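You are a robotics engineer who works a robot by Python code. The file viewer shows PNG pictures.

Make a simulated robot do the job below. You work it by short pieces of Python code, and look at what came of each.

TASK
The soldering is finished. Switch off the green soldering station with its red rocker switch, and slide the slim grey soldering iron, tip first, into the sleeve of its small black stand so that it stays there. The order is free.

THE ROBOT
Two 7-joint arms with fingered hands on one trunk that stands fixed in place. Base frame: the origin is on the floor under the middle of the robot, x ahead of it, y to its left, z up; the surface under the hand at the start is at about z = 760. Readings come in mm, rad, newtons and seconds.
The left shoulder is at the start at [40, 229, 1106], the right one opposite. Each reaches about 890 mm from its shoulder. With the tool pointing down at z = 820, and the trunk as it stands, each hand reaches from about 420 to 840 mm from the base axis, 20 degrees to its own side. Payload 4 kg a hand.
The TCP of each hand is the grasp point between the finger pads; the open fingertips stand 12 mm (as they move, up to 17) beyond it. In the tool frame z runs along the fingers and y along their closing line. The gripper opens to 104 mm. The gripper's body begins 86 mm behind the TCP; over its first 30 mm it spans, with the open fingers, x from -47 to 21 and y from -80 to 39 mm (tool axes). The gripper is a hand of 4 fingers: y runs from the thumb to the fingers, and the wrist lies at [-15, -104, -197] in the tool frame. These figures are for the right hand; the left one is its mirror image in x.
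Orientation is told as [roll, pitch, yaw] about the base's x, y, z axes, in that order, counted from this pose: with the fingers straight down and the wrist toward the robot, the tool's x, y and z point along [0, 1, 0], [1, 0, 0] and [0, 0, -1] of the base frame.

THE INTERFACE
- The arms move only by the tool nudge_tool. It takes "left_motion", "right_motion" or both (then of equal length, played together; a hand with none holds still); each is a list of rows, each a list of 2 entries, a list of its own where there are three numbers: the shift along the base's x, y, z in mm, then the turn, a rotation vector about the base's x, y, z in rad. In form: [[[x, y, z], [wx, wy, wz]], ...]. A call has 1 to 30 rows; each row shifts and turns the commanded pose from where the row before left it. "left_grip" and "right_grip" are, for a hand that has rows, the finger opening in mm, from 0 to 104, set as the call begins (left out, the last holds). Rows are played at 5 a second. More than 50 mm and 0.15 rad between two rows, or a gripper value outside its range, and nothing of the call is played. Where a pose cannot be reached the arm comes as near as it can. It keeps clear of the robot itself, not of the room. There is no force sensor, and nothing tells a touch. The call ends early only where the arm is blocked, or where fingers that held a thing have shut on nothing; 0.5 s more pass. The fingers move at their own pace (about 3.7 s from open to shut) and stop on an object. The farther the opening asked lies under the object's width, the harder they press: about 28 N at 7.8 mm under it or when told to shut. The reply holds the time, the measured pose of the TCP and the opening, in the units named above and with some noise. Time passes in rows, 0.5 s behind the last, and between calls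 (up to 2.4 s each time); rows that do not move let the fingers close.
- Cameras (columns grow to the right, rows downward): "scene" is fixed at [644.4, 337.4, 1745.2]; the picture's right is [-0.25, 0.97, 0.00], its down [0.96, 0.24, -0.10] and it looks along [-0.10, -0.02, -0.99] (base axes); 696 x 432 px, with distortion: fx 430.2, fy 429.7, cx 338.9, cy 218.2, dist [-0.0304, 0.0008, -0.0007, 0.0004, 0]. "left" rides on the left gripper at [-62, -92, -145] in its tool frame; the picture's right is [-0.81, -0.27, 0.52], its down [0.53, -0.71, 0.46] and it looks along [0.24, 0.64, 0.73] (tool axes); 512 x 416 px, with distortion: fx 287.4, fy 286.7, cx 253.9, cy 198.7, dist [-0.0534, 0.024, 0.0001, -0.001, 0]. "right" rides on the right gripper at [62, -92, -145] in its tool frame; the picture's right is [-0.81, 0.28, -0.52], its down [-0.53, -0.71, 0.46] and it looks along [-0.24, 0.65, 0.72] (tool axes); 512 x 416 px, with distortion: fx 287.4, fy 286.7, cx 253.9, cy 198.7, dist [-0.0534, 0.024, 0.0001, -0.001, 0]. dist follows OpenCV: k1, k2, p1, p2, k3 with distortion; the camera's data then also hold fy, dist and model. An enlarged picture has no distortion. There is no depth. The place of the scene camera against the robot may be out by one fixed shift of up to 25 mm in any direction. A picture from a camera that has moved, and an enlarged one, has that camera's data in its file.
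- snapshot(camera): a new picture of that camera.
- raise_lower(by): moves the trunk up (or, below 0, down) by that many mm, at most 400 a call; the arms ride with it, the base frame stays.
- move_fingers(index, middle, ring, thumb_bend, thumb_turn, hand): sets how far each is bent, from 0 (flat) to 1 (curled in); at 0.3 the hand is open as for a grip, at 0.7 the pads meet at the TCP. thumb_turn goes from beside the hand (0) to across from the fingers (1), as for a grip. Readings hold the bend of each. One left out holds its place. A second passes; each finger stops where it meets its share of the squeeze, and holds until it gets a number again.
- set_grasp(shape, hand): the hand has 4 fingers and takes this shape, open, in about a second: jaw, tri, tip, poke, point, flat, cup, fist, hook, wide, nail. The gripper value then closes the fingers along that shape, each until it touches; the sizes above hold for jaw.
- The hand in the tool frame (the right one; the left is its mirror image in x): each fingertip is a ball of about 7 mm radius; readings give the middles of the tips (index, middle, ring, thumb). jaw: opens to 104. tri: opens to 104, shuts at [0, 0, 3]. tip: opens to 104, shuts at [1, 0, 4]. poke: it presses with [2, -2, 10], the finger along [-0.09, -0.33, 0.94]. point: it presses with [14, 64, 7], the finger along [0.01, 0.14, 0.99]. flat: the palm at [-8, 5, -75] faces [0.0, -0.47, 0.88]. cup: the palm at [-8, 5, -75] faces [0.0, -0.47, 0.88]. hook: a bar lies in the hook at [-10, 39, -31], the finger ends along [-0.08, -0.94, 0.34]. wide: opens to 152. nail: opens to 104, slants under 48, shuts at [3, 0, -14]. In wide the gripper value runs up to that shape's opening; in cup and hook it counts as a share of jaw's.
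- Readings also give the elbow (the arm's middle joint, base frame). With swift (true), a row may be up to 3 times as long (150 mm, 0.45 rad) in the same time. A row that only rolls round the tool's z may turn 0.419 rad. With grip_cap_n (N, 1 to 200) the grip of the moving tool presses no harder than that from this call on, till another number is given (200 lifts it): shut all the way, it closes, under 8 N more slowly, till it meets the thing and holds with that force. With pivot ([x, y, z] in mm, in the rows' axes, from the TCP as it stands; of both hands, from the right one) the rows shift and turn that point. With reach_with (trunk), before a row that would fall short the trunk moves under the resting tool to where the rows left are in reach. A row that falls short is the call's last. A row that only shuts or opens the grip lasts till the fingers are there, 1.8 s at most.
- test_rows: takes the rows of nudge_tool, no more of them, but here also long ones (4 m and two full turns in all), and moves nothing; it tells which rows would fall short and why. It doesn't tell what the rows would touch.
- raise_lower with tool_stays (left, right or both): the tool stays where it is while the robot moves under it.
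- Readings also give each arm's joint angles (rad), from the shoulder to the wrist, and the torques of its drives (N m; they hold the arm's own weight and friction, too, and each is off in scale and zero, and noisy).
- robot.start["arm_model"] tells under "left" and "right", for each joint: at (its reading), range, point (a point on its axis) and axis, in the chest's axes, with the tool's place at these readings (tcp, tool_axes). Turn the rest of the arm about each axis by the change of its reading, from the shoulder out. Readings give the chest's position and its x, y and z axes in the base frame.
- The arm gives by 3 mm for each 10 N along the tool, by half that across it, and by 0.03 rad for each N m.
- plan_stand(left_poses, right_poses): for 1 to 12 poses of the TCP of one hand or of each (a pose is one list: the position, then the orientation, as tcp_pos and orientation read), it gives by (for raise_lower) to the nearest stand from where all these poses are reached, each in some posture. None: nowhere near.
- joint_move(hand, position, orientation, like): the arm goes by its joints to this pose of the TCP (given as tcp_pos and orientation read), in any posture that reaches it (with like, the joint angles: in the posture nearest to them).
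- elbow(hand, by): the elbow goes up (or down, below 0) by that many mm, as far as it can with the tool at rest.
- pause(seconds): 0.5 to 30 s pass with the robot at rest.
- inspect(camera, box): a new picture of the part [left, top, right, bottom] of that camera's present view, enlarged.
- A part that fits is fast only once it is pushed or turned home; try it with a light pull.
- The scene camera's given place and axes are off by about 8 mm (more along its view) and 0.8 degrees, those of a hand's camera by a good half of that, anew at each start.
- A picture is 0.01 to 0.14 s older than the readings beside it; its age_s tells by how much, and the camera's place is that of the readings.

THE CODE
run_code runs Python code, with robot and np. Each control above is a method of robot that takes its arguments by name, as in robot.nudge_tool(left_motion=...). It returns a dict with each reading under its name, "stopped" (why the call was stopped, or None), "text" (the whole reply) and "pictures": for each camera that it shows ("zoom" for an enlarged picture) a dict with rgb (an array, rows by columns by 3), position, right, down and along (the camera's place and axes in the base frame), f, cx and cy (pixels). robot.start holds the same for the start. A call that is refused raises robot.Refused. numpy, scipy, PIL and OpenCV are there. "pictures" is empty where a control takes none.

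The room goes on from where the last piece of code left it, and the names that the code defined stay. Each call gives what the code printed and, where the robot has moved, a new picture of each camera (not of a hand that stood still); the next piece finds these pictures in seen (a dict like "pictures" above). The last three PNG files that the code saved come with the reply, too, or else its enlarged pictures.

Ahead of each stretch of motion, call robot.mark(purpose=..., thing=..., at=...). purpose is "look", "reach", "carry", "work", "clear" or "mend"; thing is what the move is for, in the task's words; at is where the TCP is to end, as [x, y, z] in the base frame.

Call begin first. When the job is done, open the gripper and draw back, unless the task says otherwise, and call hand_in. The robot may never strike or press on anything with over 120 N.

Request:
begin()

```text
The code runs in /workdir/runs/start0.
clock: 0.0
left_tcp_pos: [428.9, 458.6, 970.9]
left_orientation: [0.003, 0.001, 0.004]
left_gripper_width: 103.4
left_shape: jaw
left_bend: [0.3, 0.3, 0.3, 0.3, 0.97]
left_fingertips: [[-6.0, 58.0, 3.1], [11.0, 59.0, 3.8], [28.0, 60.2, 0.0], [0.4, -58.9, 2.2]]
left_joint angles: [0.038, 1.147, 0.513, 2.15, 1.199, -1.637, 0.339]
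left_joint torques: [7.34, 14.11, 6.31, 1.37, -0.25, 0.73, -0.12]
left_elbow: [73.1, 549.9, 981.0]
right_tcp_pos: [443.6, 89.2, 1038.2]
right_orientation: [-0.001, 0.0, -0.001]
right_gripper_width: 103.6
right_shape: jaw
right_bend: [0.3, 0.3, 0.3, 0.3, 0.97]
right_fingertips: [[5.8, 57.7, 2.3], [-10.6, 58.8, 3.9], [-28.5, 59.8, -0.9], [0.3, -59.2, 2.0]]
right_joint angles: [1.976, 0.124, -1.536, 1.894, -1.81, 1.655, -1.386]
right_joint torques: [16.03, 2.53, 8.56, -4.93, -0.55, 0.29, -0.02]
right_elbow: [358.7, -237.0, 1242.3]
trunk travel left (down, up): [-312.0, 195.0]
chest position: [15.6, -1.0, 1104.9]
chest axes: [[0.9999, -0.0003, -0.0134], [0.0003, 1.0, 0.0], [0.0134, 0.0, 0.9999]]
at 0 s; pictures: scene, right, left
```

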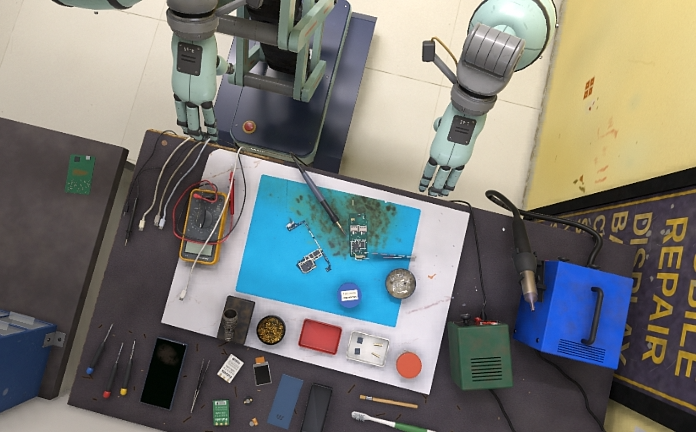

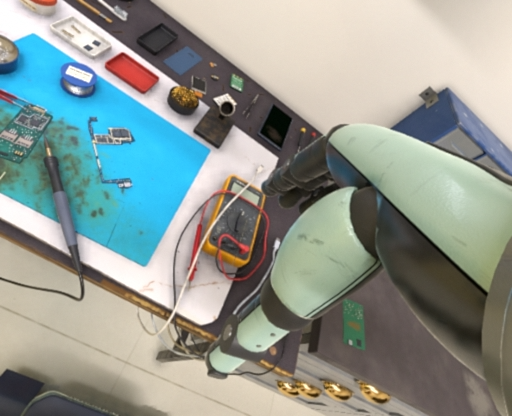

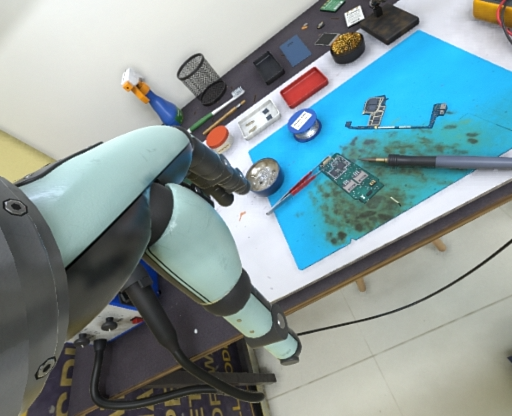

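```python
from PIL import Image
import json
print(robot.start.keys())
print(robot.start["arm_model"])
def save(p,name): Image.fromarray(np.asarray(p['rgb']).astype(np.uint8)).save(name)
for k,p in robot.start['pictures'].items():
    print(k,{a:(b if a!='rgb' else b.shape) for a,b in p.items()})
Z={}
Z['s_stand']=robot.inspect(camera='scene',box=[200,280,290,360])['pictures']['zoom']
Z['s_iron']=robot.inspect(camera='scene',box=[260,130,380,240])['pictures']['zoom']
Z['s_station']=robot.inspect(camera='scene',box=[430,290,540,400])['pictures']['zoom']
for k in Z: 
    save(Z[k],k+'.png'); print(k,{a:(b if a!='rgb' else b.shape) for a,b in Z[k].items()})
```

```text
dict_keys(['stopped', 'text', 'clock', 'left_tcp_pos', 'left_orientation', 'left_gripper_width', 'left_shape', 'left_bend', 'left_fingertips', 'left_joint angles', 'left_joint torques', 'left_elbow', 'right_tcp_pos', 'right_orientation', 'right_gripper_width', 'right_shape', 'right_bend', 'right_fingertips', 'right_joint angles', 'right_joint torques', 'right_elbow', 'trunk travel left (down, up)', 'chest position', 'chest axes', 'pictures', 'arm_model'])
{'left': {'at': [0.03787, 1.14651, 0.5126, 2.14972, 1.19922, -1.63729, 0.3379], 'range': [[-1.15192, 2.96706], [-0.40143, 2.56563], [-2.56563, 2.56563], [0.03491, 2.51327], [-2.86234, 2.86234], [-2.00713, 2.00713], [-3.00197, 3.00197]], 'point': [[25.1, 157.9, 0.7], [25.1, 228.8, 0.7], [27.3, 323.0, -41.8], [58.2, 549.0, -126.0], [143.3, 542.3, -64.1], [293.0, 471.5, 72.4], [327.1, 471.8, 29.3]], 'axis': [[0.0, -1.0, 0.0], [0.9987, 0.0, 0.0514], [-0.0211, -0.9113, 0.4111], [0.5306, -0.3587, -0.768], [-0.6977, 0.3296, -0.636], [-0.2557, -0.944, -0.2086], [-0.6214, -0.0048, 0.7835]], 'slides': [False, False, False, False, False, False, False], 'tcp': [402.3, 457.6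, -122.3], 'tool_axes': [[-0.0043, 1.0, 0.0028], [0.9997, 0.0042, 0.0247], [0.0247, 0.0029, -0.9997]]}, 'right': {'at': [1.97536, 0.12392, -1.53572, 1.89316, -1.81026, 1.65387, -1.38614], 'range': [[-1.15192, 2.96706], [-0.40143, 2.56563], [-2.56563, 2.56563], [0.03491, 2.51327], [-2.86234, 2.86234], [-2.00713, 2.00713], [-3.00197, 3.00197]], 'point': [[25.1, -158.0, 0.7], [25.1, -229.0, 0.7], [118.9, -241.7, 42.3], [340.6, -241.4, 142.0], [348.1, -136.5, 149.4], [306.6, 73.7, 138.7], [340.9, 73.6, 95.7]], 'axis': [[0.0, -1.0, 0.0], [0.4059, 0.0, -0.9139], [0.9069, -0.1237, 0.4028], [-0.4096, -0.0349, 0.9116], [-0.1938, 0.9798, -0.0496], [-0.7688, -0.1831, -0.6127], [0.6234, -0.001, -0.7819]], 'slides': [False, False, False, False, False, False, False], 'tcp': [416.4, 88.5, -55.6], 'tool_axes': [[0.0011, 1.0, -0.0004], [0.9996, -0.0011, 0.0273], [0.0273, -0.0005, -0.9996]]}}
scene {'position': array([ 644.4,  337.4, 1745.2]), 'right': array([-0.2462,  0.9692,  0.    ]), 'down': array([ 0.9644,  0.245 , -0.0996]), 'along': array([-0.0966, -0.0245, -0.995 ]), 'f': 430.2, 'cx': 338.9, 'cy': 218.2, 'fy': 429.7, 'dist': array([-0.0304,  0.0008, -0.0007,  0.0004,  0.    ]), 'model': 'radial', 'age_s': 0.125, 'rgb': (432, 696, 3)}
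right {'position': array([ 353.3,  151.8, 1185.5]), 'right': array([ 0.2747, -0.8096,  0.5187]), 'down': array([-0.7134, -0.5333, -0.4545]), 'along': array([ 0.6447, -0.2452, -0.7241]), 'f': 287.4, 'cx': 253.9, 'cy': 198.7, 'fy': 286.7, 'dist': array([-0.0534,  0.024 ,  0.0001, -0.001 ,  0.    ]), 'model': 'radial', 'age_s': 0.12, 'rgb': (416, 512, 3)}
left {'position': array([ 337.6,  393.1, 1116.5]), 'right': array([-0.274 , -0.8103, -0.518 ]), 'down': array([-0.7163,  0.5313, -0.4522]), 'along': array([ 0.6416,  0.2472, -0.7261]), 'f': 287.4, 'cx': 253.9, 'cy': 198.7, 'fy': 286.7, 'dist': array([-0.0534,  0.024 ,  0.0001, -0.001 ,  0.    ]), 'model': 'radial', 'age_s': 0.103, 'rgb': (416, 512, 3)}
s_stand {'position': array([ 644.4,  337.4, 1745.2]), 'right': array([-0.2462,  0.9692,  0.    ]), 'down': array([ 0.9644,  0.245 , -0.0996]), 'along': array([-0.0966, -0.0245, -0.995 ]), 'f': 2302.6, 'cx': 853.4, 'cy': -331.7, 'age_s': 0.125, 'rgb': (434, 696, 3)}
s_iron {'position': array([ 644.4,  337.4, 1745.2]), 'right': array([-0.2462,  0.9692,  0.    ]), 'down': array([ 0.9644,  0.245 , -0.0996]), 'along': array([-0.0966, -0.0245, -0.995 ]), 'f': 1692.0, 'cx': 422.5, 'cy': 348.0, 'age_s': 0.125, 'rgb': (434, 696, 3)}
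s_station {'position': array([ 644.4,  337.4, 1745.2]), 'right': array([-0.2462,  0.9692,  0.    ]), 'down': array([ 0.9644,  0.245 , -0.0996]), 'along': array([-0.0966, -0.0245, -0.995 ]), 'f': 1661.4, 'cx': -221.5, 'cy': -278.3, 'age_s': 0.125, 'rgb': (434, 696, 3)}
at 0 s; pictures: s_stand.png, s_iron.png, s_station.png
```

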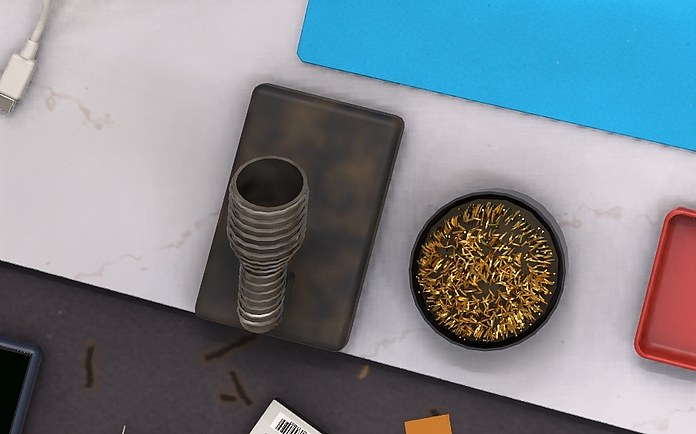

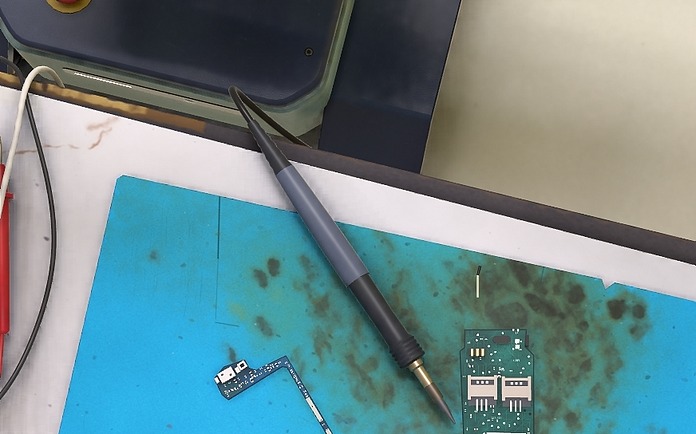

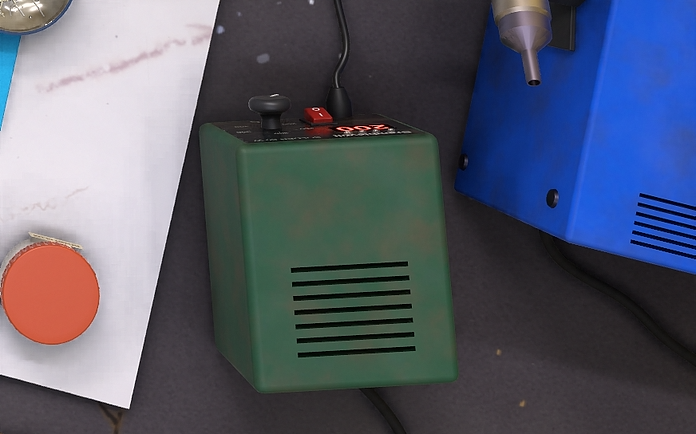

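```python
def insp(cam,box,name):
    Z[name]=robot.inspect(camera=cam,box=box)['pictures']['zoom']; save(Z[name],name+'.png'); 
    print(name,Z[name]['rgb'].shape,Z[name]['f'])
    return Z[name]
insp('scene',[465,305,505,335],'s_sw')
insp('right',[185,80,255,155],'r_stand')
insp('left',[345,0,425,60],'l_stand')
```

```text
s_sw (434, 696, 3) 6114.7
r_stand (416, 512, 3) 1564.6
l_stand (416, 512, 3) 1754.4
at 0 s; pictures: s_sw.png, r_stand.png, l_stand.png
```

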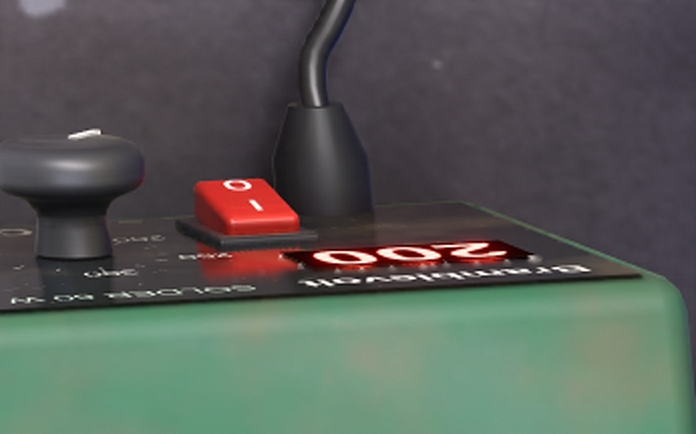

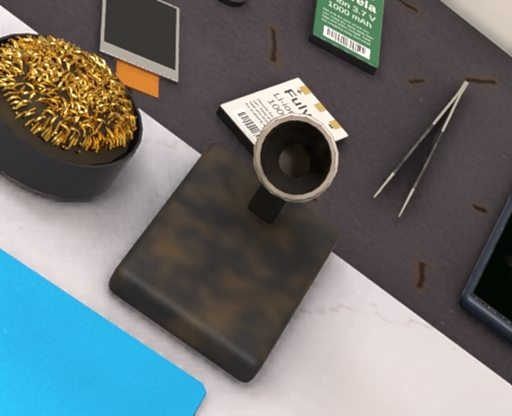

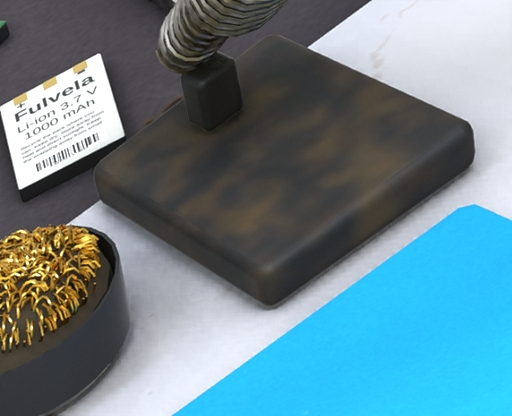

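```python
insp('right',[0,130,140,310],'r_iron')
insp('left',[350,110,512,220],'l_iron')
insp('scene',[340,150,660,420],'s_right')
```

```text
r_iron (416, 512, 3) 644.7
l_iron (416, 512, 3) 866.5
s_right (434, 696, 3) 675.2
at 0 s; pictures: r_iron.png, l_iron.png, s_right.png
```

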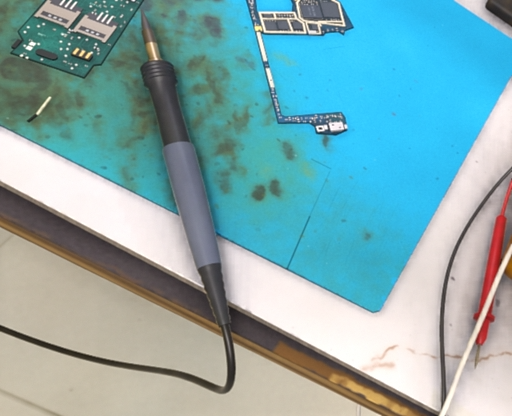

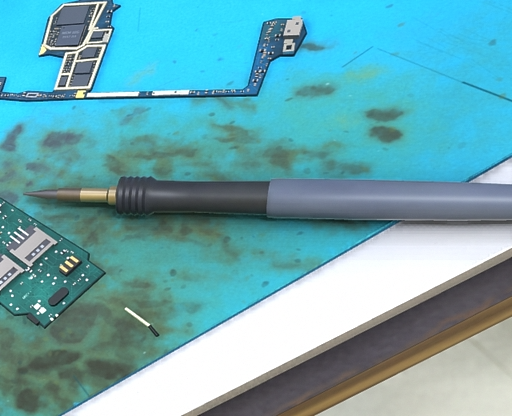

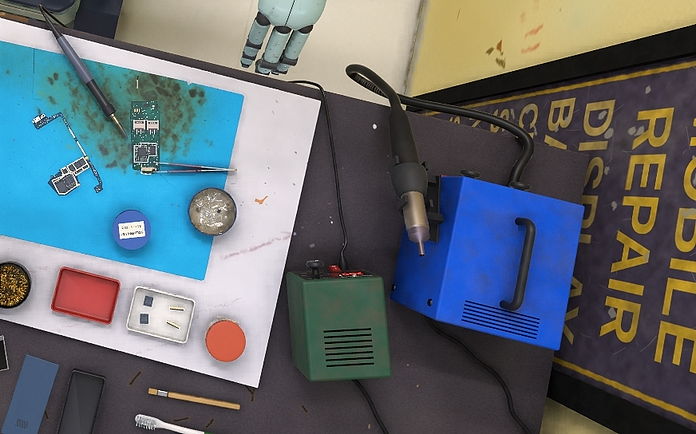

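```python
import cv2
from scipy.spatial.transform import Rotation as Rot
np.set_printoptions(precision=2,suppress=True,linewidth=160)
def ray(p,u,v):
    if 'dist' in p and p['dist'] is not None:
        K=np.array([[p['f'],0,p['cx']],[0,p.get('fy',p['f']),p['cy']],[0,0,1]])
        x,y=cv2.undistortPoints(np.array([[[u,v]]],float),K,np.array(p['dist']))[0,0]
    else:
        x=(u-p['cx'])/p['f'];y=(v-p['cy'])/p['f']
    d=np.array(p['along'])+x*np.array(p['right'])+y*np.array(p['down'])
    return np.array(p['position'],float),d/np.linalg.norm(d)
def onz(p,u,v,z):
    o,d=ray(p,u,v); return o+d*(z-o[2])/d[2]
def tri(*obs):
    A=np.zeros((3,3));b=np.zeros(3);R=[]
    for p,u,v in obs:
        o,d=ray(p,u,v);M=np.eye(3)-np.outer(d,d);A+=M;b+=M@o;R.append((o,M))
    X=np.linalg.solve(A,b)
    return X,np.array([np.linalg.norm(M@(X-o)) for o,M in R])
def proj(p,X):
    X=np.atleast_2d(X)-np.array(p['position'])
    c=np.stack([X@np.array(p['right']),X@np.array(p['down']),X@np.array(p['along'])],1)
    if 'dist' in p:
        K=np.array([[p['f'],0,p['cx']],[0,p.get('fy',p['f']),p['cy']],[0,0,1]])
        return cv2.projectPoints(c,np.zeros(3),np.zeros(3),K,np.array(p['dist']))[0][:,0]
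    return np.stack([p['cx']+p['f']*c[:,0]/c[:,2],p['cy']+p['f']*c[:,1]/c[:,2]],1)
pts={
'matFR':[('s_stand',299,60),('r_stand',205,389),('l_stand',470,205)],
'tip':[('s_iron',454,423),('r_iron',141,9),('l_iron',24,194)],
'greyfront':[('s_iron',358,280),('r_iron',177,145),('l_iron',268,198)],
'greyback':[('s_iron',283,170),('r_iron',209,265)],
'matNR':[('s_iron',119,177),('r_iron',379,312)],
'post':[('r_stand',270,222),('l_stand',210,131)],
'batt':[('r_stand',299,78),('l_stand',100,54)],
'pinb':[('s_iron',478,297),('r_iron',50,97),('l_iron',126,308)],
}
for k,o in pts.items():
    print(k,*tri(*[(Z[n],u,v) for n,u,v in o]))
    for n,u,v in o: print('    ',n,onz(Z[n],u,v,762))
```

```text
matFR [768.42 131.56 763.72] [3.93 4.62 4.46]
     s_stand [767.53 127.36 762.  ]
     r_stand [776.13 133.19 762.  ]
     l_stand [764.31 134.8  762.  ]
tip [589.54 343.49 785.53] [2.25 3.78 3.57]
     s_iron [586.91 341.73 762.  ]
     r_iron [608.08 355.26 762.  ]
     l_iron [603.76 342.67 762.  ]
greyfront [524.87 272.91 785.16] [5.18 3.5  5.07]
     s_iron [519.42 266.67 762.  ]
     r_iron [538.84 280.32 762.  ]
     l_iron [535.91 270.17 762.  ]
greyback [473.21 213.8  801.15] [1.43 1.43]
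     s_iron [466.88 207.39 762.  ]
     r_iron [484.6  221.45 762.  ]
matNR [497.92 123.42 787.96] [2.92 2.92]
     s_iron [494.76 114.68 762.  ]
     r_iron [506.25 124.52 762.  ]
post [877.59 145.35 757.36] [3.91 3.91]
     r_stand [877.9  146.25 762.  ]
     l_stand [863.91 149.69 762.  ]
batt [898.17 165.7  798.58] [11.79 11.79]
     r_stand [972.2  169.67 762.  ]
     l_stand [937.26 144.79 762.  ]
pinb [516.5  339.13 780.29] [2.83 3.4  3.39]
     s_iron [511.84 337.31 762.  ]
     r_iron [527.36 346.54 762.  ]
     l_iron [524.74 339.63 762.  ]
at 0 s; pictures: none, as the robot has not moved
```

```python
insp('scene',[400,90,520,210],'s_lh')
insp('scene',[150,40,260,150],'s_rh')
insp('left',[50,230,330,416],'l_hose')
```

```text
s_lh (434, 696, 3) 1543.7
s_rh (434, 696, 3) 1669.0
l_hose (416, 512, 3) 511.4
at 0 s; pictures: s_lh.png, s_rh.png, l_hose.png
```

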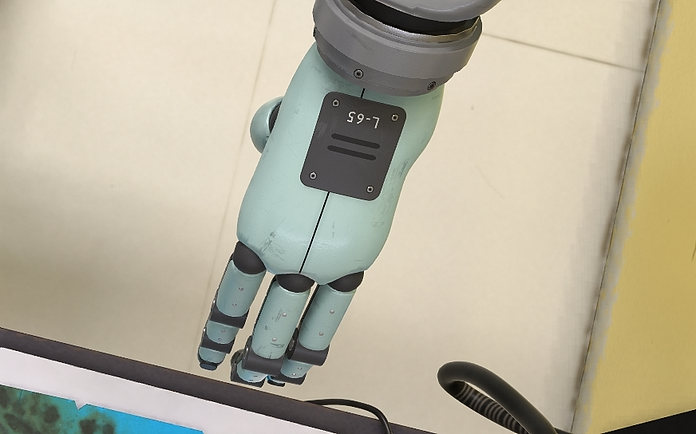

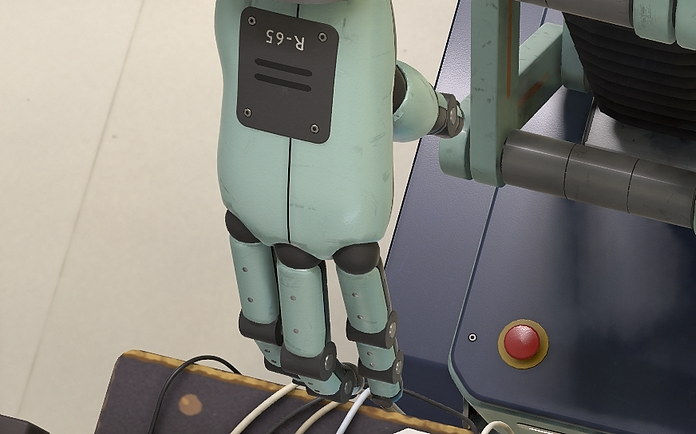

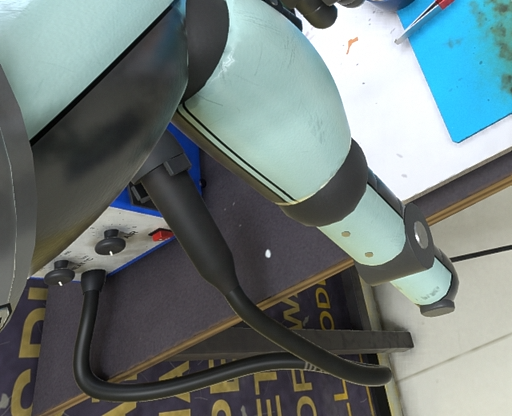

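```python
insp('scene',[225,165,435,335],'s_mat')
insp('right',[0,30,220,270],'r_mat')
insp('left',[250,25,512,275],'l_mat')
```

```text
s_mat (434, 696, 3) 1092.4
r_mat (416, 512, 3) 483.3
l_mat (416, 512, 3) 462.4
at 0 s; pictures: s_mat.png, r_mat.png, l_mat.png
```

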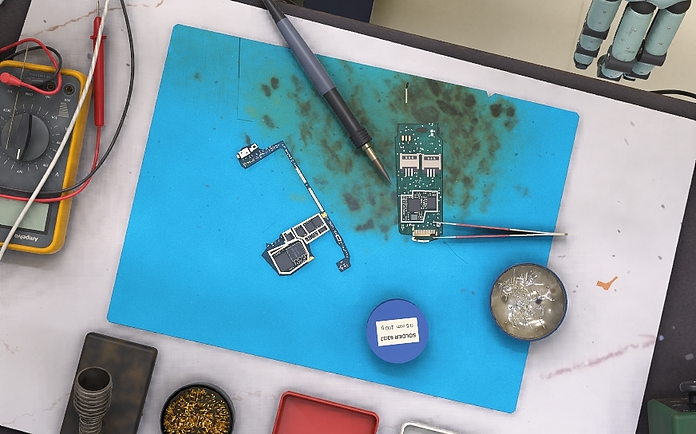

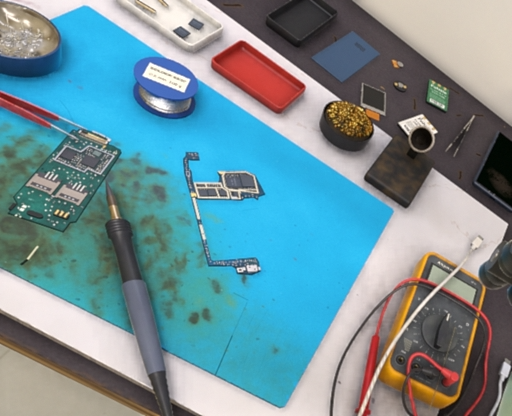

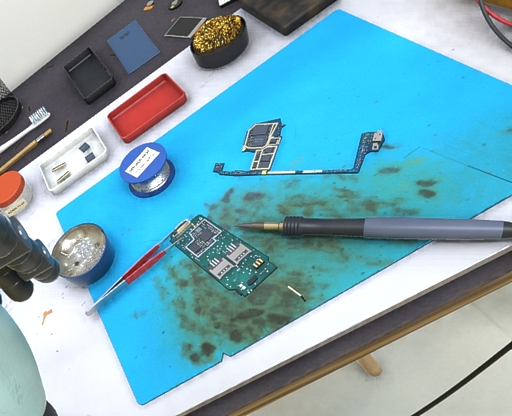

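```python
def tiles(cam,x0,y0,x1,y1,w,h):
    out=[]
    nx=int(np.ceil((x1-x0)/(w*0.9)));ny=int(np.ceil((y1-y0)/(h*0.9)))
    for a in np.linspace(x0,x1-w,nx):
        for b in np.linspace(y0,y1-h,ny):
            out.append(robot.inspect(camera=cam,box=[int(a),int(b),int(a+w),int(b+h)])['pictures']['zoom'])
    return out
TS=tiles('scene',130,130,530,432,160,100)
TR=tiles('right',0,0,320,330,128,104)
TL=tiles('left',180,0,512,330,128,104)
print(len(TS),len(TR),len(TL))
X0,X1,Y0,Y1,RES=440,1020,0,700,0.5
def ortho(T,z=762):
    xs=np.arange(X0,X1,RES);ys=np.arange(Y0,Y1,RES)
    G=np.stack(np.meshgrid(xs,ys,indexing='ij')+[np.full((len(xs),len(ys)),z)] if isinstance(np.meshgrid(xs,ys),list) else list(np.meshgrid(xs,ys,indexing='ij'))+[np.full((len(xs),len(ys)),z)],-1)
    img=np.zeros(G.shape,np.uint8);best=np.full(G.shape[:2],0.)
    for p in T:
        uv=proj(p,G.reshape(-1,3)).reshape(G.shape[0],G.shape[1],2).astype(np.float32)
        H,W=p['rgb'].shape[:2]
        m=np.minimum(np.minimum(uv[...,0],W-1-uv[...,0]),np.minimum(uv[...,1],H-1-uv[...,1]))
        im=cv2.remap(np.asarray(p['rgb']).astype(np.uint8),uv[...,0],uv[...,1],cv2.INTER_LINEAR)
        s=m>best;img[s]=im[s];best[s]=m[s]
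    return img
OS,OR,OL=ortho(TS),ortho(TR),ortho(TL)
Image.fromarray(OS).save('os.png');Image.fromarray(OR).save('or.png');Image.fromarray(OL).save('ol.png')
```

```text
12 12 12
at 0 s; pictures: os.png, or.png, ol.png
```

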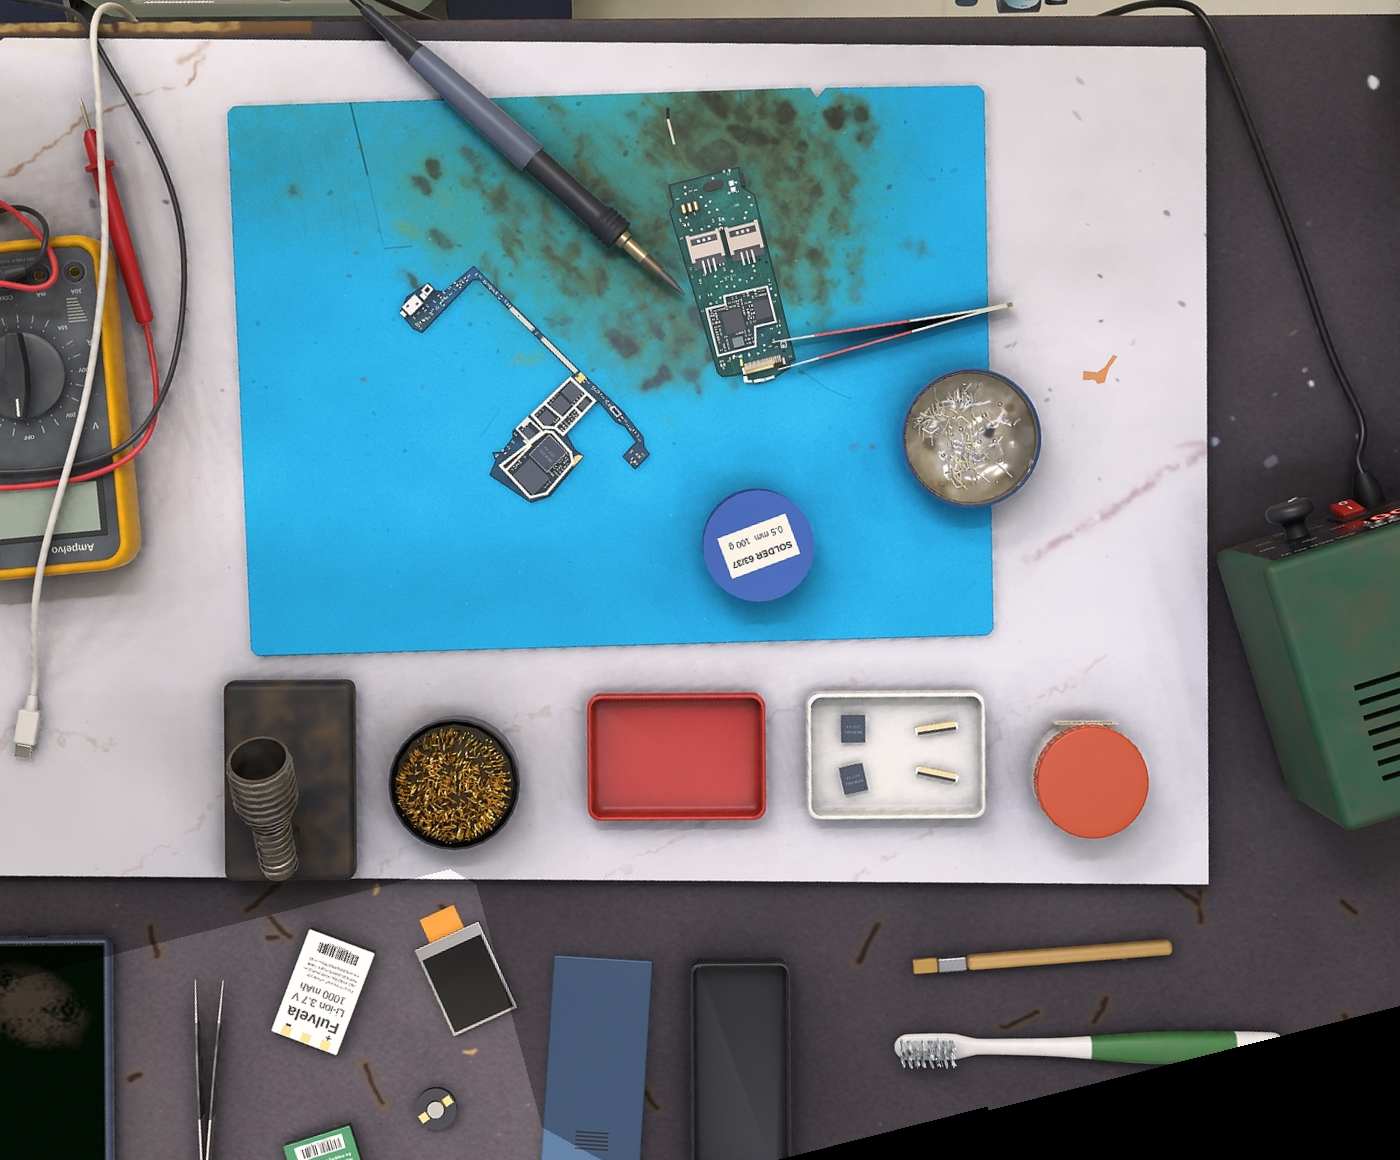

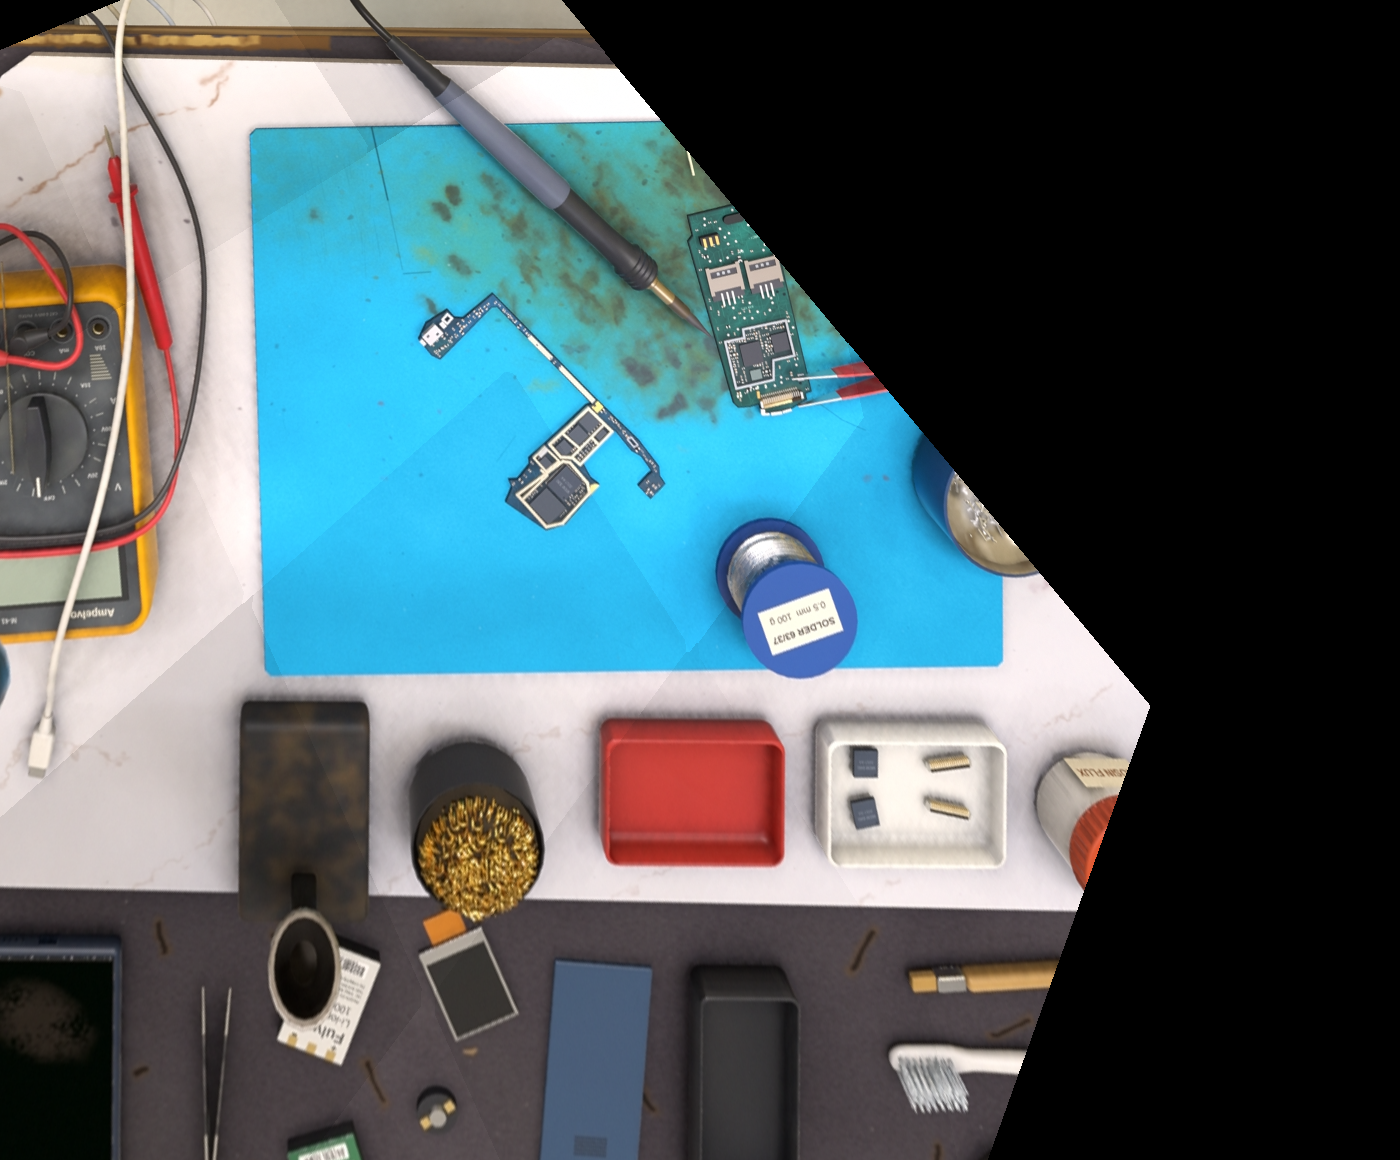

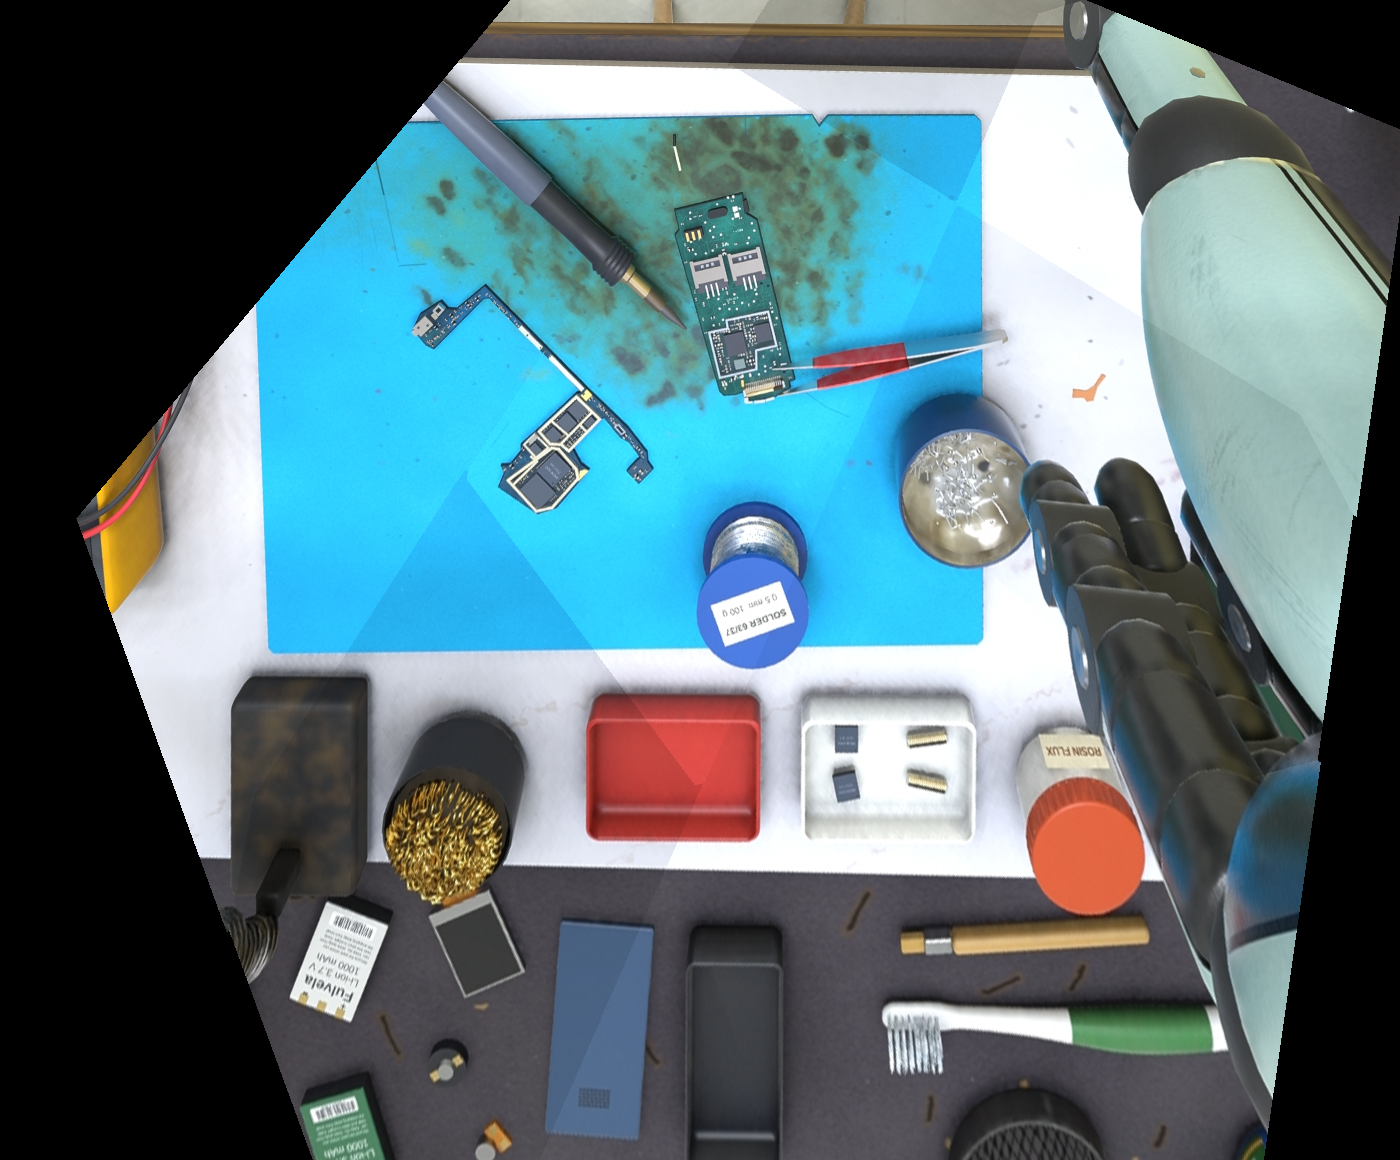

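```python
from scipy.optimize import least_squares
def prep(im):
    g=cv2.cvtColor(im,cv2.COLOR_RGB2GRAY).astype(np.float32)
    return cv2.GaussianBlur(g,(0,0),1.0)-cv2.GaussianBlur(g,(0,0),8)
def match(A,B,pts,h=22,s=55,thr=0.75):
    a,b=prep(A),prep(B);out={}
    for i,(u,v) in enumerate(pts):
        u=int(u);v=int(v)
        if u-h-s<0 or v-h-s<0 or u+h+s>=a.shape[1] or v+h+s>=a.shape[0]: continue
        t=a[v-h:v+h+1,u-h:u+h+1];w=b[v-h-s:v+h+s+1,u-h-s:u+h+s+1]
        if (B[v-h-s:v+h+s+1,u-h-s:u+h+s+1].sum(-1)==0).mean()>0.3: continue
        r=cv2.matchTemplate(w,t,cv2.TM_CCOEFF_NORMED);_,m,_,(x,y)=cv2.minMaxLoc(r)
        if m<thr or x in(0,2*s) or y in (0,2*s): continue
        r2=r.copy();r2[max(0,y-5):y+6,max(0,x-5):x+6]=-1
        if r2.max()>m-0.08: continue
        dx=0.5*(r[y,x-1]-r[y,x+1])/(r[y,x-1]-2*m+r[y,x+1]);dy=0.5*(r[y-1,x]-r[y+1,x])/(r[y-1,x]-2*m+r[y+1,x])
        out[i]=(u+x-s+dx,v+y-s+dy,m)
    return out
g=prep(OS)
FP=cv2.goodFeaturesToTrack(np.clip(g,-25,25),900,0.01,18,blockSize=9)[:,0].astype(int)
mR=match(OS,OR,FP);mL=match(OS,OL,FP);print(len(FP),len(mR),len(mL),len(set(mR)&set(mL)))
def w_(u,v,z=762): return np.array([X0+v*RES,Y0+u*RES,z])
P0=robot.start['pictures']
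def camR(p): return np.stack([p['right'],p['down'],p['along']],1)
def ncoord(p,X):
    c=camR(p).T@(X-p['position']);return c[:2]/c[2]
OBS={}  # point -> list of (cam name, pic, normalised coords)
for i in set(mR)|set(mL):
    o=[('scene',P0['scene'],ncoord(P0['scene'],w_(*FP[i])))]
    if i in mR:o.append(('right',P0['right'],ncoord(P0['right'],w_(*mR[i][:2]))))
    if i in mL:o.append(('left',P0['left'],ncoord(P0['left'],w_(*mL[i][:2]))))
    OBS[i]=o
CI={'scene':0,'right':1,'left':2}
def corr(name,p,x):
    k=CI[name];R=camR(p);return np.array(p['position'])+R@x[6*k:6*k+3],R@Rot.from_rotvec(x[6*k+3:6*k+6]).as_matrix()
SIG={'scene':0.0004,'right':0.0008,'left':0.0008}
def solvepts(x,keys):
    cache={};res=[];PT={};E={}
    for i in keys:
        A=np.zeros((3,3));b=np.zeros(3);L=[]
        for n,p,c in OBS[i]:
            if id(p) not in cache: cache[id(p)]=corr(n,p,x)
            o,R=cache[id(p)];d=R@np.array([c[0],c[1],1]);d/=np.linalg.norm(d)
            dist=abs((o[2]-770)/d[2]);w=1/(SIG[n]*dist)**2
            M=np.eye(3)-np.outer(d,d);A+=w*M;b+=w*M@o;L.append((n,o,R,c))
        X=np.linalg.solve(A,b);PT[i]=X;e=[]
        for n,o,R,c in L:
            q=R.T@(X-o);e+=list((q[:2]/q[2]-c)/SIG[n])
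        E[i]=np.array(e)
    return PT,E
def ismat(i):
    u,v=FP[i]
    if not(250<u<970 and 110<v<630): return False
    pa=OS[v-22:v+23,u-22:u+23].astype(int)
    return (pa[...,0]>130).mean()<0.002 and abs((v-50)-(u-415)*0.92)>75 and not(640<u<830 and 150<v<400) and v<420 and u<900
MAT=[i for i in OBS if ismat(i)]
PRI=np.array([14,14,18,.01,.01,.01]+[3,3,4,.006,.006,.006]*2)
def ba(keys,x0):
    def f(x):
        PT,E=solvepts(x,keys)
        return np.concatenate([np.concatenate([E[i] for i in keys]),[(PT[i][2]-x[18])/0.7 for i in keys if i in MAT],x[:18]/PRI*1.0])
    return least_squares(f,x0,loss='soft_l1',f_scale=2,x_scale=np.r_[PRI,5])
keys=list(OBS);r=ba(keys,np.r_[np.zeros(18),770])
PT,E=solvepts(r.x,keys);keys=[i for i in keys if np.abs(E[i]).max()<2 and (i not in MAT or abs(PT[i][2]-r.x[18])<2)]
r=ba(keys,r.x);CAL=r.x;PT,E=solvepts(r.x,keys)
print(len(keys),len(MAT),np.sqrt(np.mean(r.fun**2)))
sd=np.sqrt(np.diag(np.linalg.inv(r.jac.T@r.jac)))
for k in range(3): print(CAL[6*k:6*k+3],np.degrees(CAL[6*k+3:6*k+6]),'+-',sd[6*k:6*k+3],np.degrees(sd[6*k+3:6*k+6]))
print(CAL[18],sd[18])
print(np.sort([PT[i][2] for i in keys if FP[i][1]>890]))
```

```text
652 143 175 92
216 47 0.30638976249804006
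[-1.58  7.71 22.4 ] [-0.22  0.13  0.67] +- [3.56 5.71 9.47] [0.19 0.16 0.23]
[0.35 1.16 5.28] [-0.02 -0.11 -0.14] +- [2.73 2.37 3.46] [0.18 0.14 0.19]
[-2.38  0.48 -4.62] [ 0.32 -0.11 -0.19] +- [2.66 2.58 3.6 ] [0.17 0.15 0.18]
766.4039087626913 7.267665853514153
[755.63 755.66 756.52 757.35 757.39 757.97 758.08 758.08 758.13 758.15 758.82 760.33 760.58 760.73 760.8  760.83 761.09 761.1  761.1  761.11 761.11 761.13
 761.17 761.19 761.28 761.33 762.2  765.5 ]
at 0 s; pictures: none, as the robot has not moved
```

```python
def cp(p,name):
    o,R=corr(name,p,CAL);q=dict(p);q['position']=o;q['right'],q['down'],q['along']=R[:,0],R[:,1],R[:,2];return q
def C(n): return cp(Z[n],{'s':'scene','r':'right','l':'left'}[n[0]])
R0=np.array([[0,1,0],[1,0,0],[0,0,-1.]]).T
def toolR(o): return Rot.from_euler('xyz',o).as_matrix()@R0
def ori(R): return Rot.from_matrix(R@R0.T).as_euler('xyz')
def tips(s,h): return np.array(s[h+'_tcp_pos'])+np.array(s[h+'_fingertips'])@toolR(s[h+'_orientation']).T
def drawballs(p,X,r=7,im=None,col=(255,0,0)):
    im=np.ascontiguousarray(np.asarray(p['rgb']).astype(np.uint8)).copy() if im is None else im
    for x in np.atleast_2d(X):
        u,v=proj(p,x)[0];d=(x-p['position'])@p['along']
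        cv2.circle(im,(int(round(u)),int(round(v))),max(1,int(round(p['f']*r/d))),col,1,cv2.LINE_AA)
    return im
S=robot.start
insp('scene',[410,170,465,205],'s_lf');insp('scene',[170,115,225,150],'s_rf')
insp('left',[250,310,330,375],'l_th');insp('right',[180,320,260,385],'r_th')
insp('left',[195,155,275,220],'l_fi');insp('right',[245,155,325,220],'r_fi')
Image.fromarray(np.hstack([drawballs(C('s_lf'),tips(S,'left')),drawballs(C('s_rf'),tips(S,'right'))])).save('a.png')
Image.fromarray(np.vstack([np.hstack([drawballs(C('l_'+k),tips(S,'left')),drawballs(C('r_'+k),tips(S,'right'))]) for k in('th','fi')])).save('b.png')
pts['mouth']=[('s_stand',269,182),('r_stand',296,158)]
pts['hose']=[('s_lh',448,372),('l_hose',384,376)]
pts['sleeve_end']=[('s_stand',259,318),('l_stand',180,52)]
for k,o in pts.items():
    print(k,*tri(*[(C(n),u,v) for n,u,v in o]))
```

```text
s_lf (434, 696, 3) 5317.2
s_rf (434, 696, 3) 5266.3
l_th (416, 512, 3) 1760.4
r_th (416, 512, 3) 1760.4
l_fi (416, 512, 3) 1828.2
r_fi (416, 512, 3) 1825.7
matFR [770.57 132.26 764.44] [0.9  0.05 0.86]
tip [597.95 344.17 775.93] [0.31 0.42 0.4 ]
greyfront [532.19 272.77 774.91] [0.38 0.6  0.57]
greyback [480.95 216.27 775.36] [0.29 0.29]
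matNR [505.41 123.57 764.62] [0.58 0.58]
post [873.02 145.44 763.14] [0.71 0.71]
batt [895.62 165.22 802.4 ] [6.77 6.77]
pinb [524.68 340.19 767.21] [0.33 0.07 0.3 ]
mouth [807.15 150.69 844.7 ] [0.22 0.22]
hose [396.23 667.86 640.84] [0.44 0.44]
sleeve_end [868.02 150.9  795.21] [0.77 0.77]
at 0 s; pictures: r_fi.png, a.png, b.png
```

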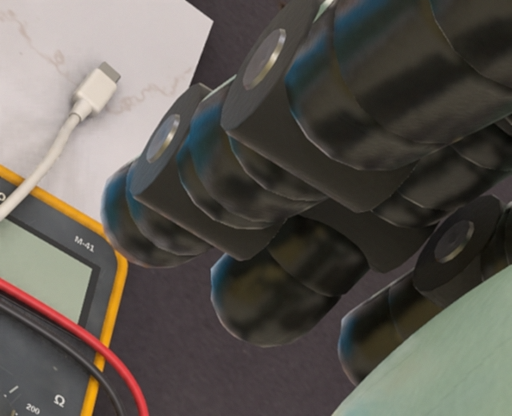

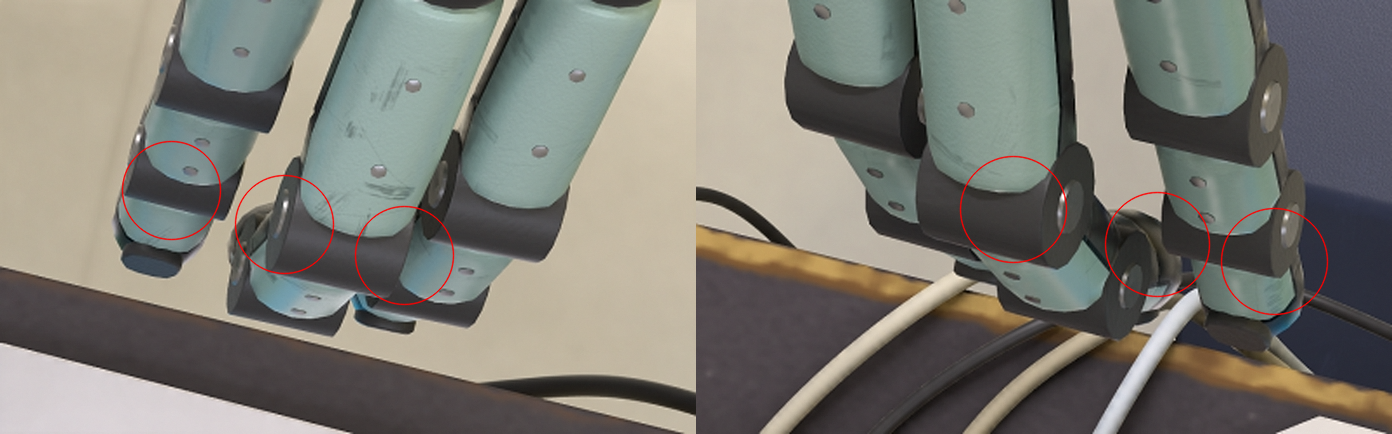

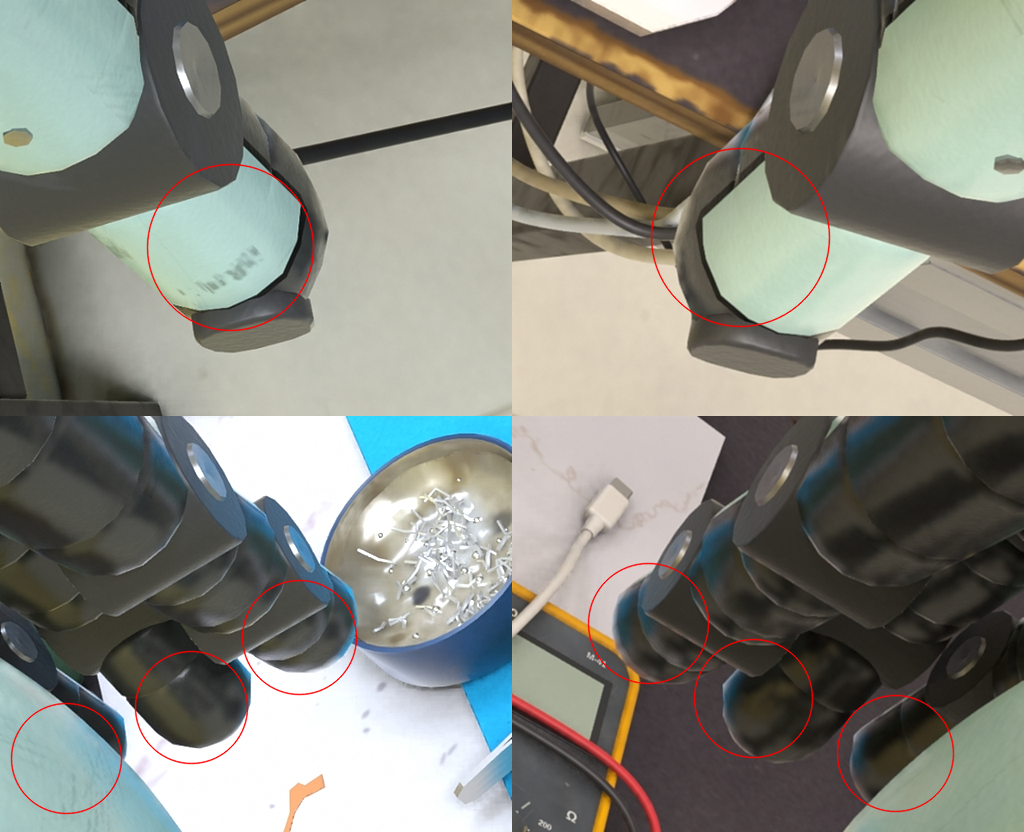

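```python
def nz(n,u,v): p=Z[n];return np.array([(u-p['cx'])/p['f'],(v-p['cy'])/p['f']])
# points fixed on the hand (right-hand tool coords), seen by cameras
HP={'dip':[('left','left',nz('l_fi',297,133)),('right','right',nz('r_fi',163,138)),('scene','right',nz('s_rf',594,221)),('scene','left',nz('s_lf',134,158))],
    'pip':[('left','left',nz('l_fi',206,55)),('right','right',nz('r_fi',267,58)),('scene','right',nz('s_rf',574,104)),('scene','left',nz('s_lf',171,52))],
    'tip':[('left','left',nz('l_th',197,74)),('right','right',nz('r_th',303,86))],
    'mid':[('left','left',nz('l_fi',194,275)),('right','right',nz('r_fi',268,289))]}
HP0=np.array([[13,58,-10],[18,55,-30],[8,-58,-15],[-11,58.9,3.9]],float)
def handres(x):
    out=[]
    for j,(k,L) in enumerate(HP.items()):
        q=x[19+3*j:22+3*j]
        for cam,h,c in L:
            t=q*np.array([1 if h=='right' else -1,1,1])
            X=np.array(S[h+'_tcp_pos'])+toolR(S[h+'_orientation'])@t
            o,R=corr(cam,P0[cam],x);w=R.T@(X-o);out+=list((w[:2]-c*w[2])/0.5)
        out+=list((q-HP0[j])/(0.6 if k=='mid' else 6))
    return np.array(out)
def ba(keys,x0):
    def f(x):
        PT,E=solvepts(x,keys)
        return np.concatenate([np.concatenate([E[i] for i in keys]),[(PT[i][2]-x[18])/0.7 for i in keys if i in MAT],x[:18]/PRI*1.0,handres(x)])
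    return least_squares(f,x0,loss='soft_l1',f_scale=2,x_scale=np.r_[PRI,5,np.ones(12)*3])
r=ba(keys,np.r_[CAL[:19],HP0.ravel()]);CAL=r.x;PT,E=solvepts(r.x,keys)
sd=np.sqrt(np.diag(np.linalg.inv(r.jac.T@r.jac)))
for k in range(3): print(CAL[6*k:6*k+3],np.degrees(CAL[6*k+3:6*k+6]),'+-',sd[6*k:6*k+3],np.degrees(sd[6*k+3:6*k+6]))
print(CAL[18],sd[18],CAL[19:].reshape(-1,3),handres(CAL))
print(np.sort([PT[i][2] for i in keys if FP[i][1]>890]))
pts['guntail']=[('s_right',396,103),('l_hose',232,292)]
pts['whitespot']=[('s_right',375,126),('l_hose',268,254)]
pts['orange']=[('s_mat',607,286),('l_mat',45,317)]
for k,o in pts.items():
    print(k,*tri(*[(C(n),u,v) for n,u,v in o]))
insp('scene',[440,300,520,350],'s_st2')
insp('scene',[215,295,255,345],'s_sl')
insp('scene',[470,170,620,330],'s_gun')
```

```text
[-1.45  7.71 26.08] [-0.18  0.26  0.44] +- [1.43 3.7  3.15] [0.18 0.09 0.07]
[-1.95  0.91  6.48] [ 0.11 -0.24 -0.28] +- [0.71 0.81 2.1 ] [0.14 0.08 0.07]
[-2.29  1.82 -3.87] [ 0.18 -0.21 -0.33] +- [0.73 0.78 2.19] [0.11 0.11 0.07]
766.3835661893116 3.4009457039713378 [[ 13.07  55.74  -9.3 ]
 [ 15.16  46.56 -33.92]
 [  8.41 -51.81 -15.31]
 [-10.96  58.97   3.85]] [ 0.06 -0.15 -0.09  0.04 -0.3   1.21  0.39 -1.2   0.01 -0.38  0.12 -0.57  0.09 -0.35  0.09 -0.02 -0.27 -0.48  0.33 -0.47 -1.41 -0.65 -0.07 -0.35 -0.09  0.41
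  0.07  1.03 -0.05  0.01  0.13 -0.01  0.01  0.07  0.12 -0.09]
[755.63 755.66 756.54 757.35 757.4  757.99 758.08 758.08 758.14 758.16 758.74 760.32 760.55 760.73 760.8  760.82 761.09 761.1  761.1  761.11 761.11 761.13
 761.17 761.19 761.28 761.34 762.08 765.46]
matFR [769.22 135.94 764.39] [0.93 0.05 0.88]
tip [596.56 346.28 775.84] [0.32 0.42 0.39]
greyfront [531.32 274.89 774.83] [0.38 0.6  0.57]
greyback [480.5  218.42 775.31] [0.29 0.29]
matNR [505.23 126.25 764.54] [0.57 0.57]
post [871.16 149.47 763.11] [0.71 0.71]
batt [893.59 169.24 802.21] [6.73 6.73]
pinb [523.57 342.03 767.18] [0.34 0.1  0.29]
mouth [805.67 154.32 844.22] [0.15 0.15]
hose [394.12 668.38 641.34] [0.7 0.7]
sleeve_end [866.2  154.86 795.03] [0.78 0.78]
guntail [462.77 691.77 796.23] [0.91 0.91]
whitespot [493.8  685.17 755.64] [0.42 0.42]
orange [637.24 550.39 760.37] [0.67 0.67]
s_st2 (434, 696, 3) 3662.8
s_sl (434, 696, 3) 3687.3
s_gun (434, 696, 3) 1149.5
at 0 s; pictures: s_st2.png, s_sl.png, s_gun.png
```

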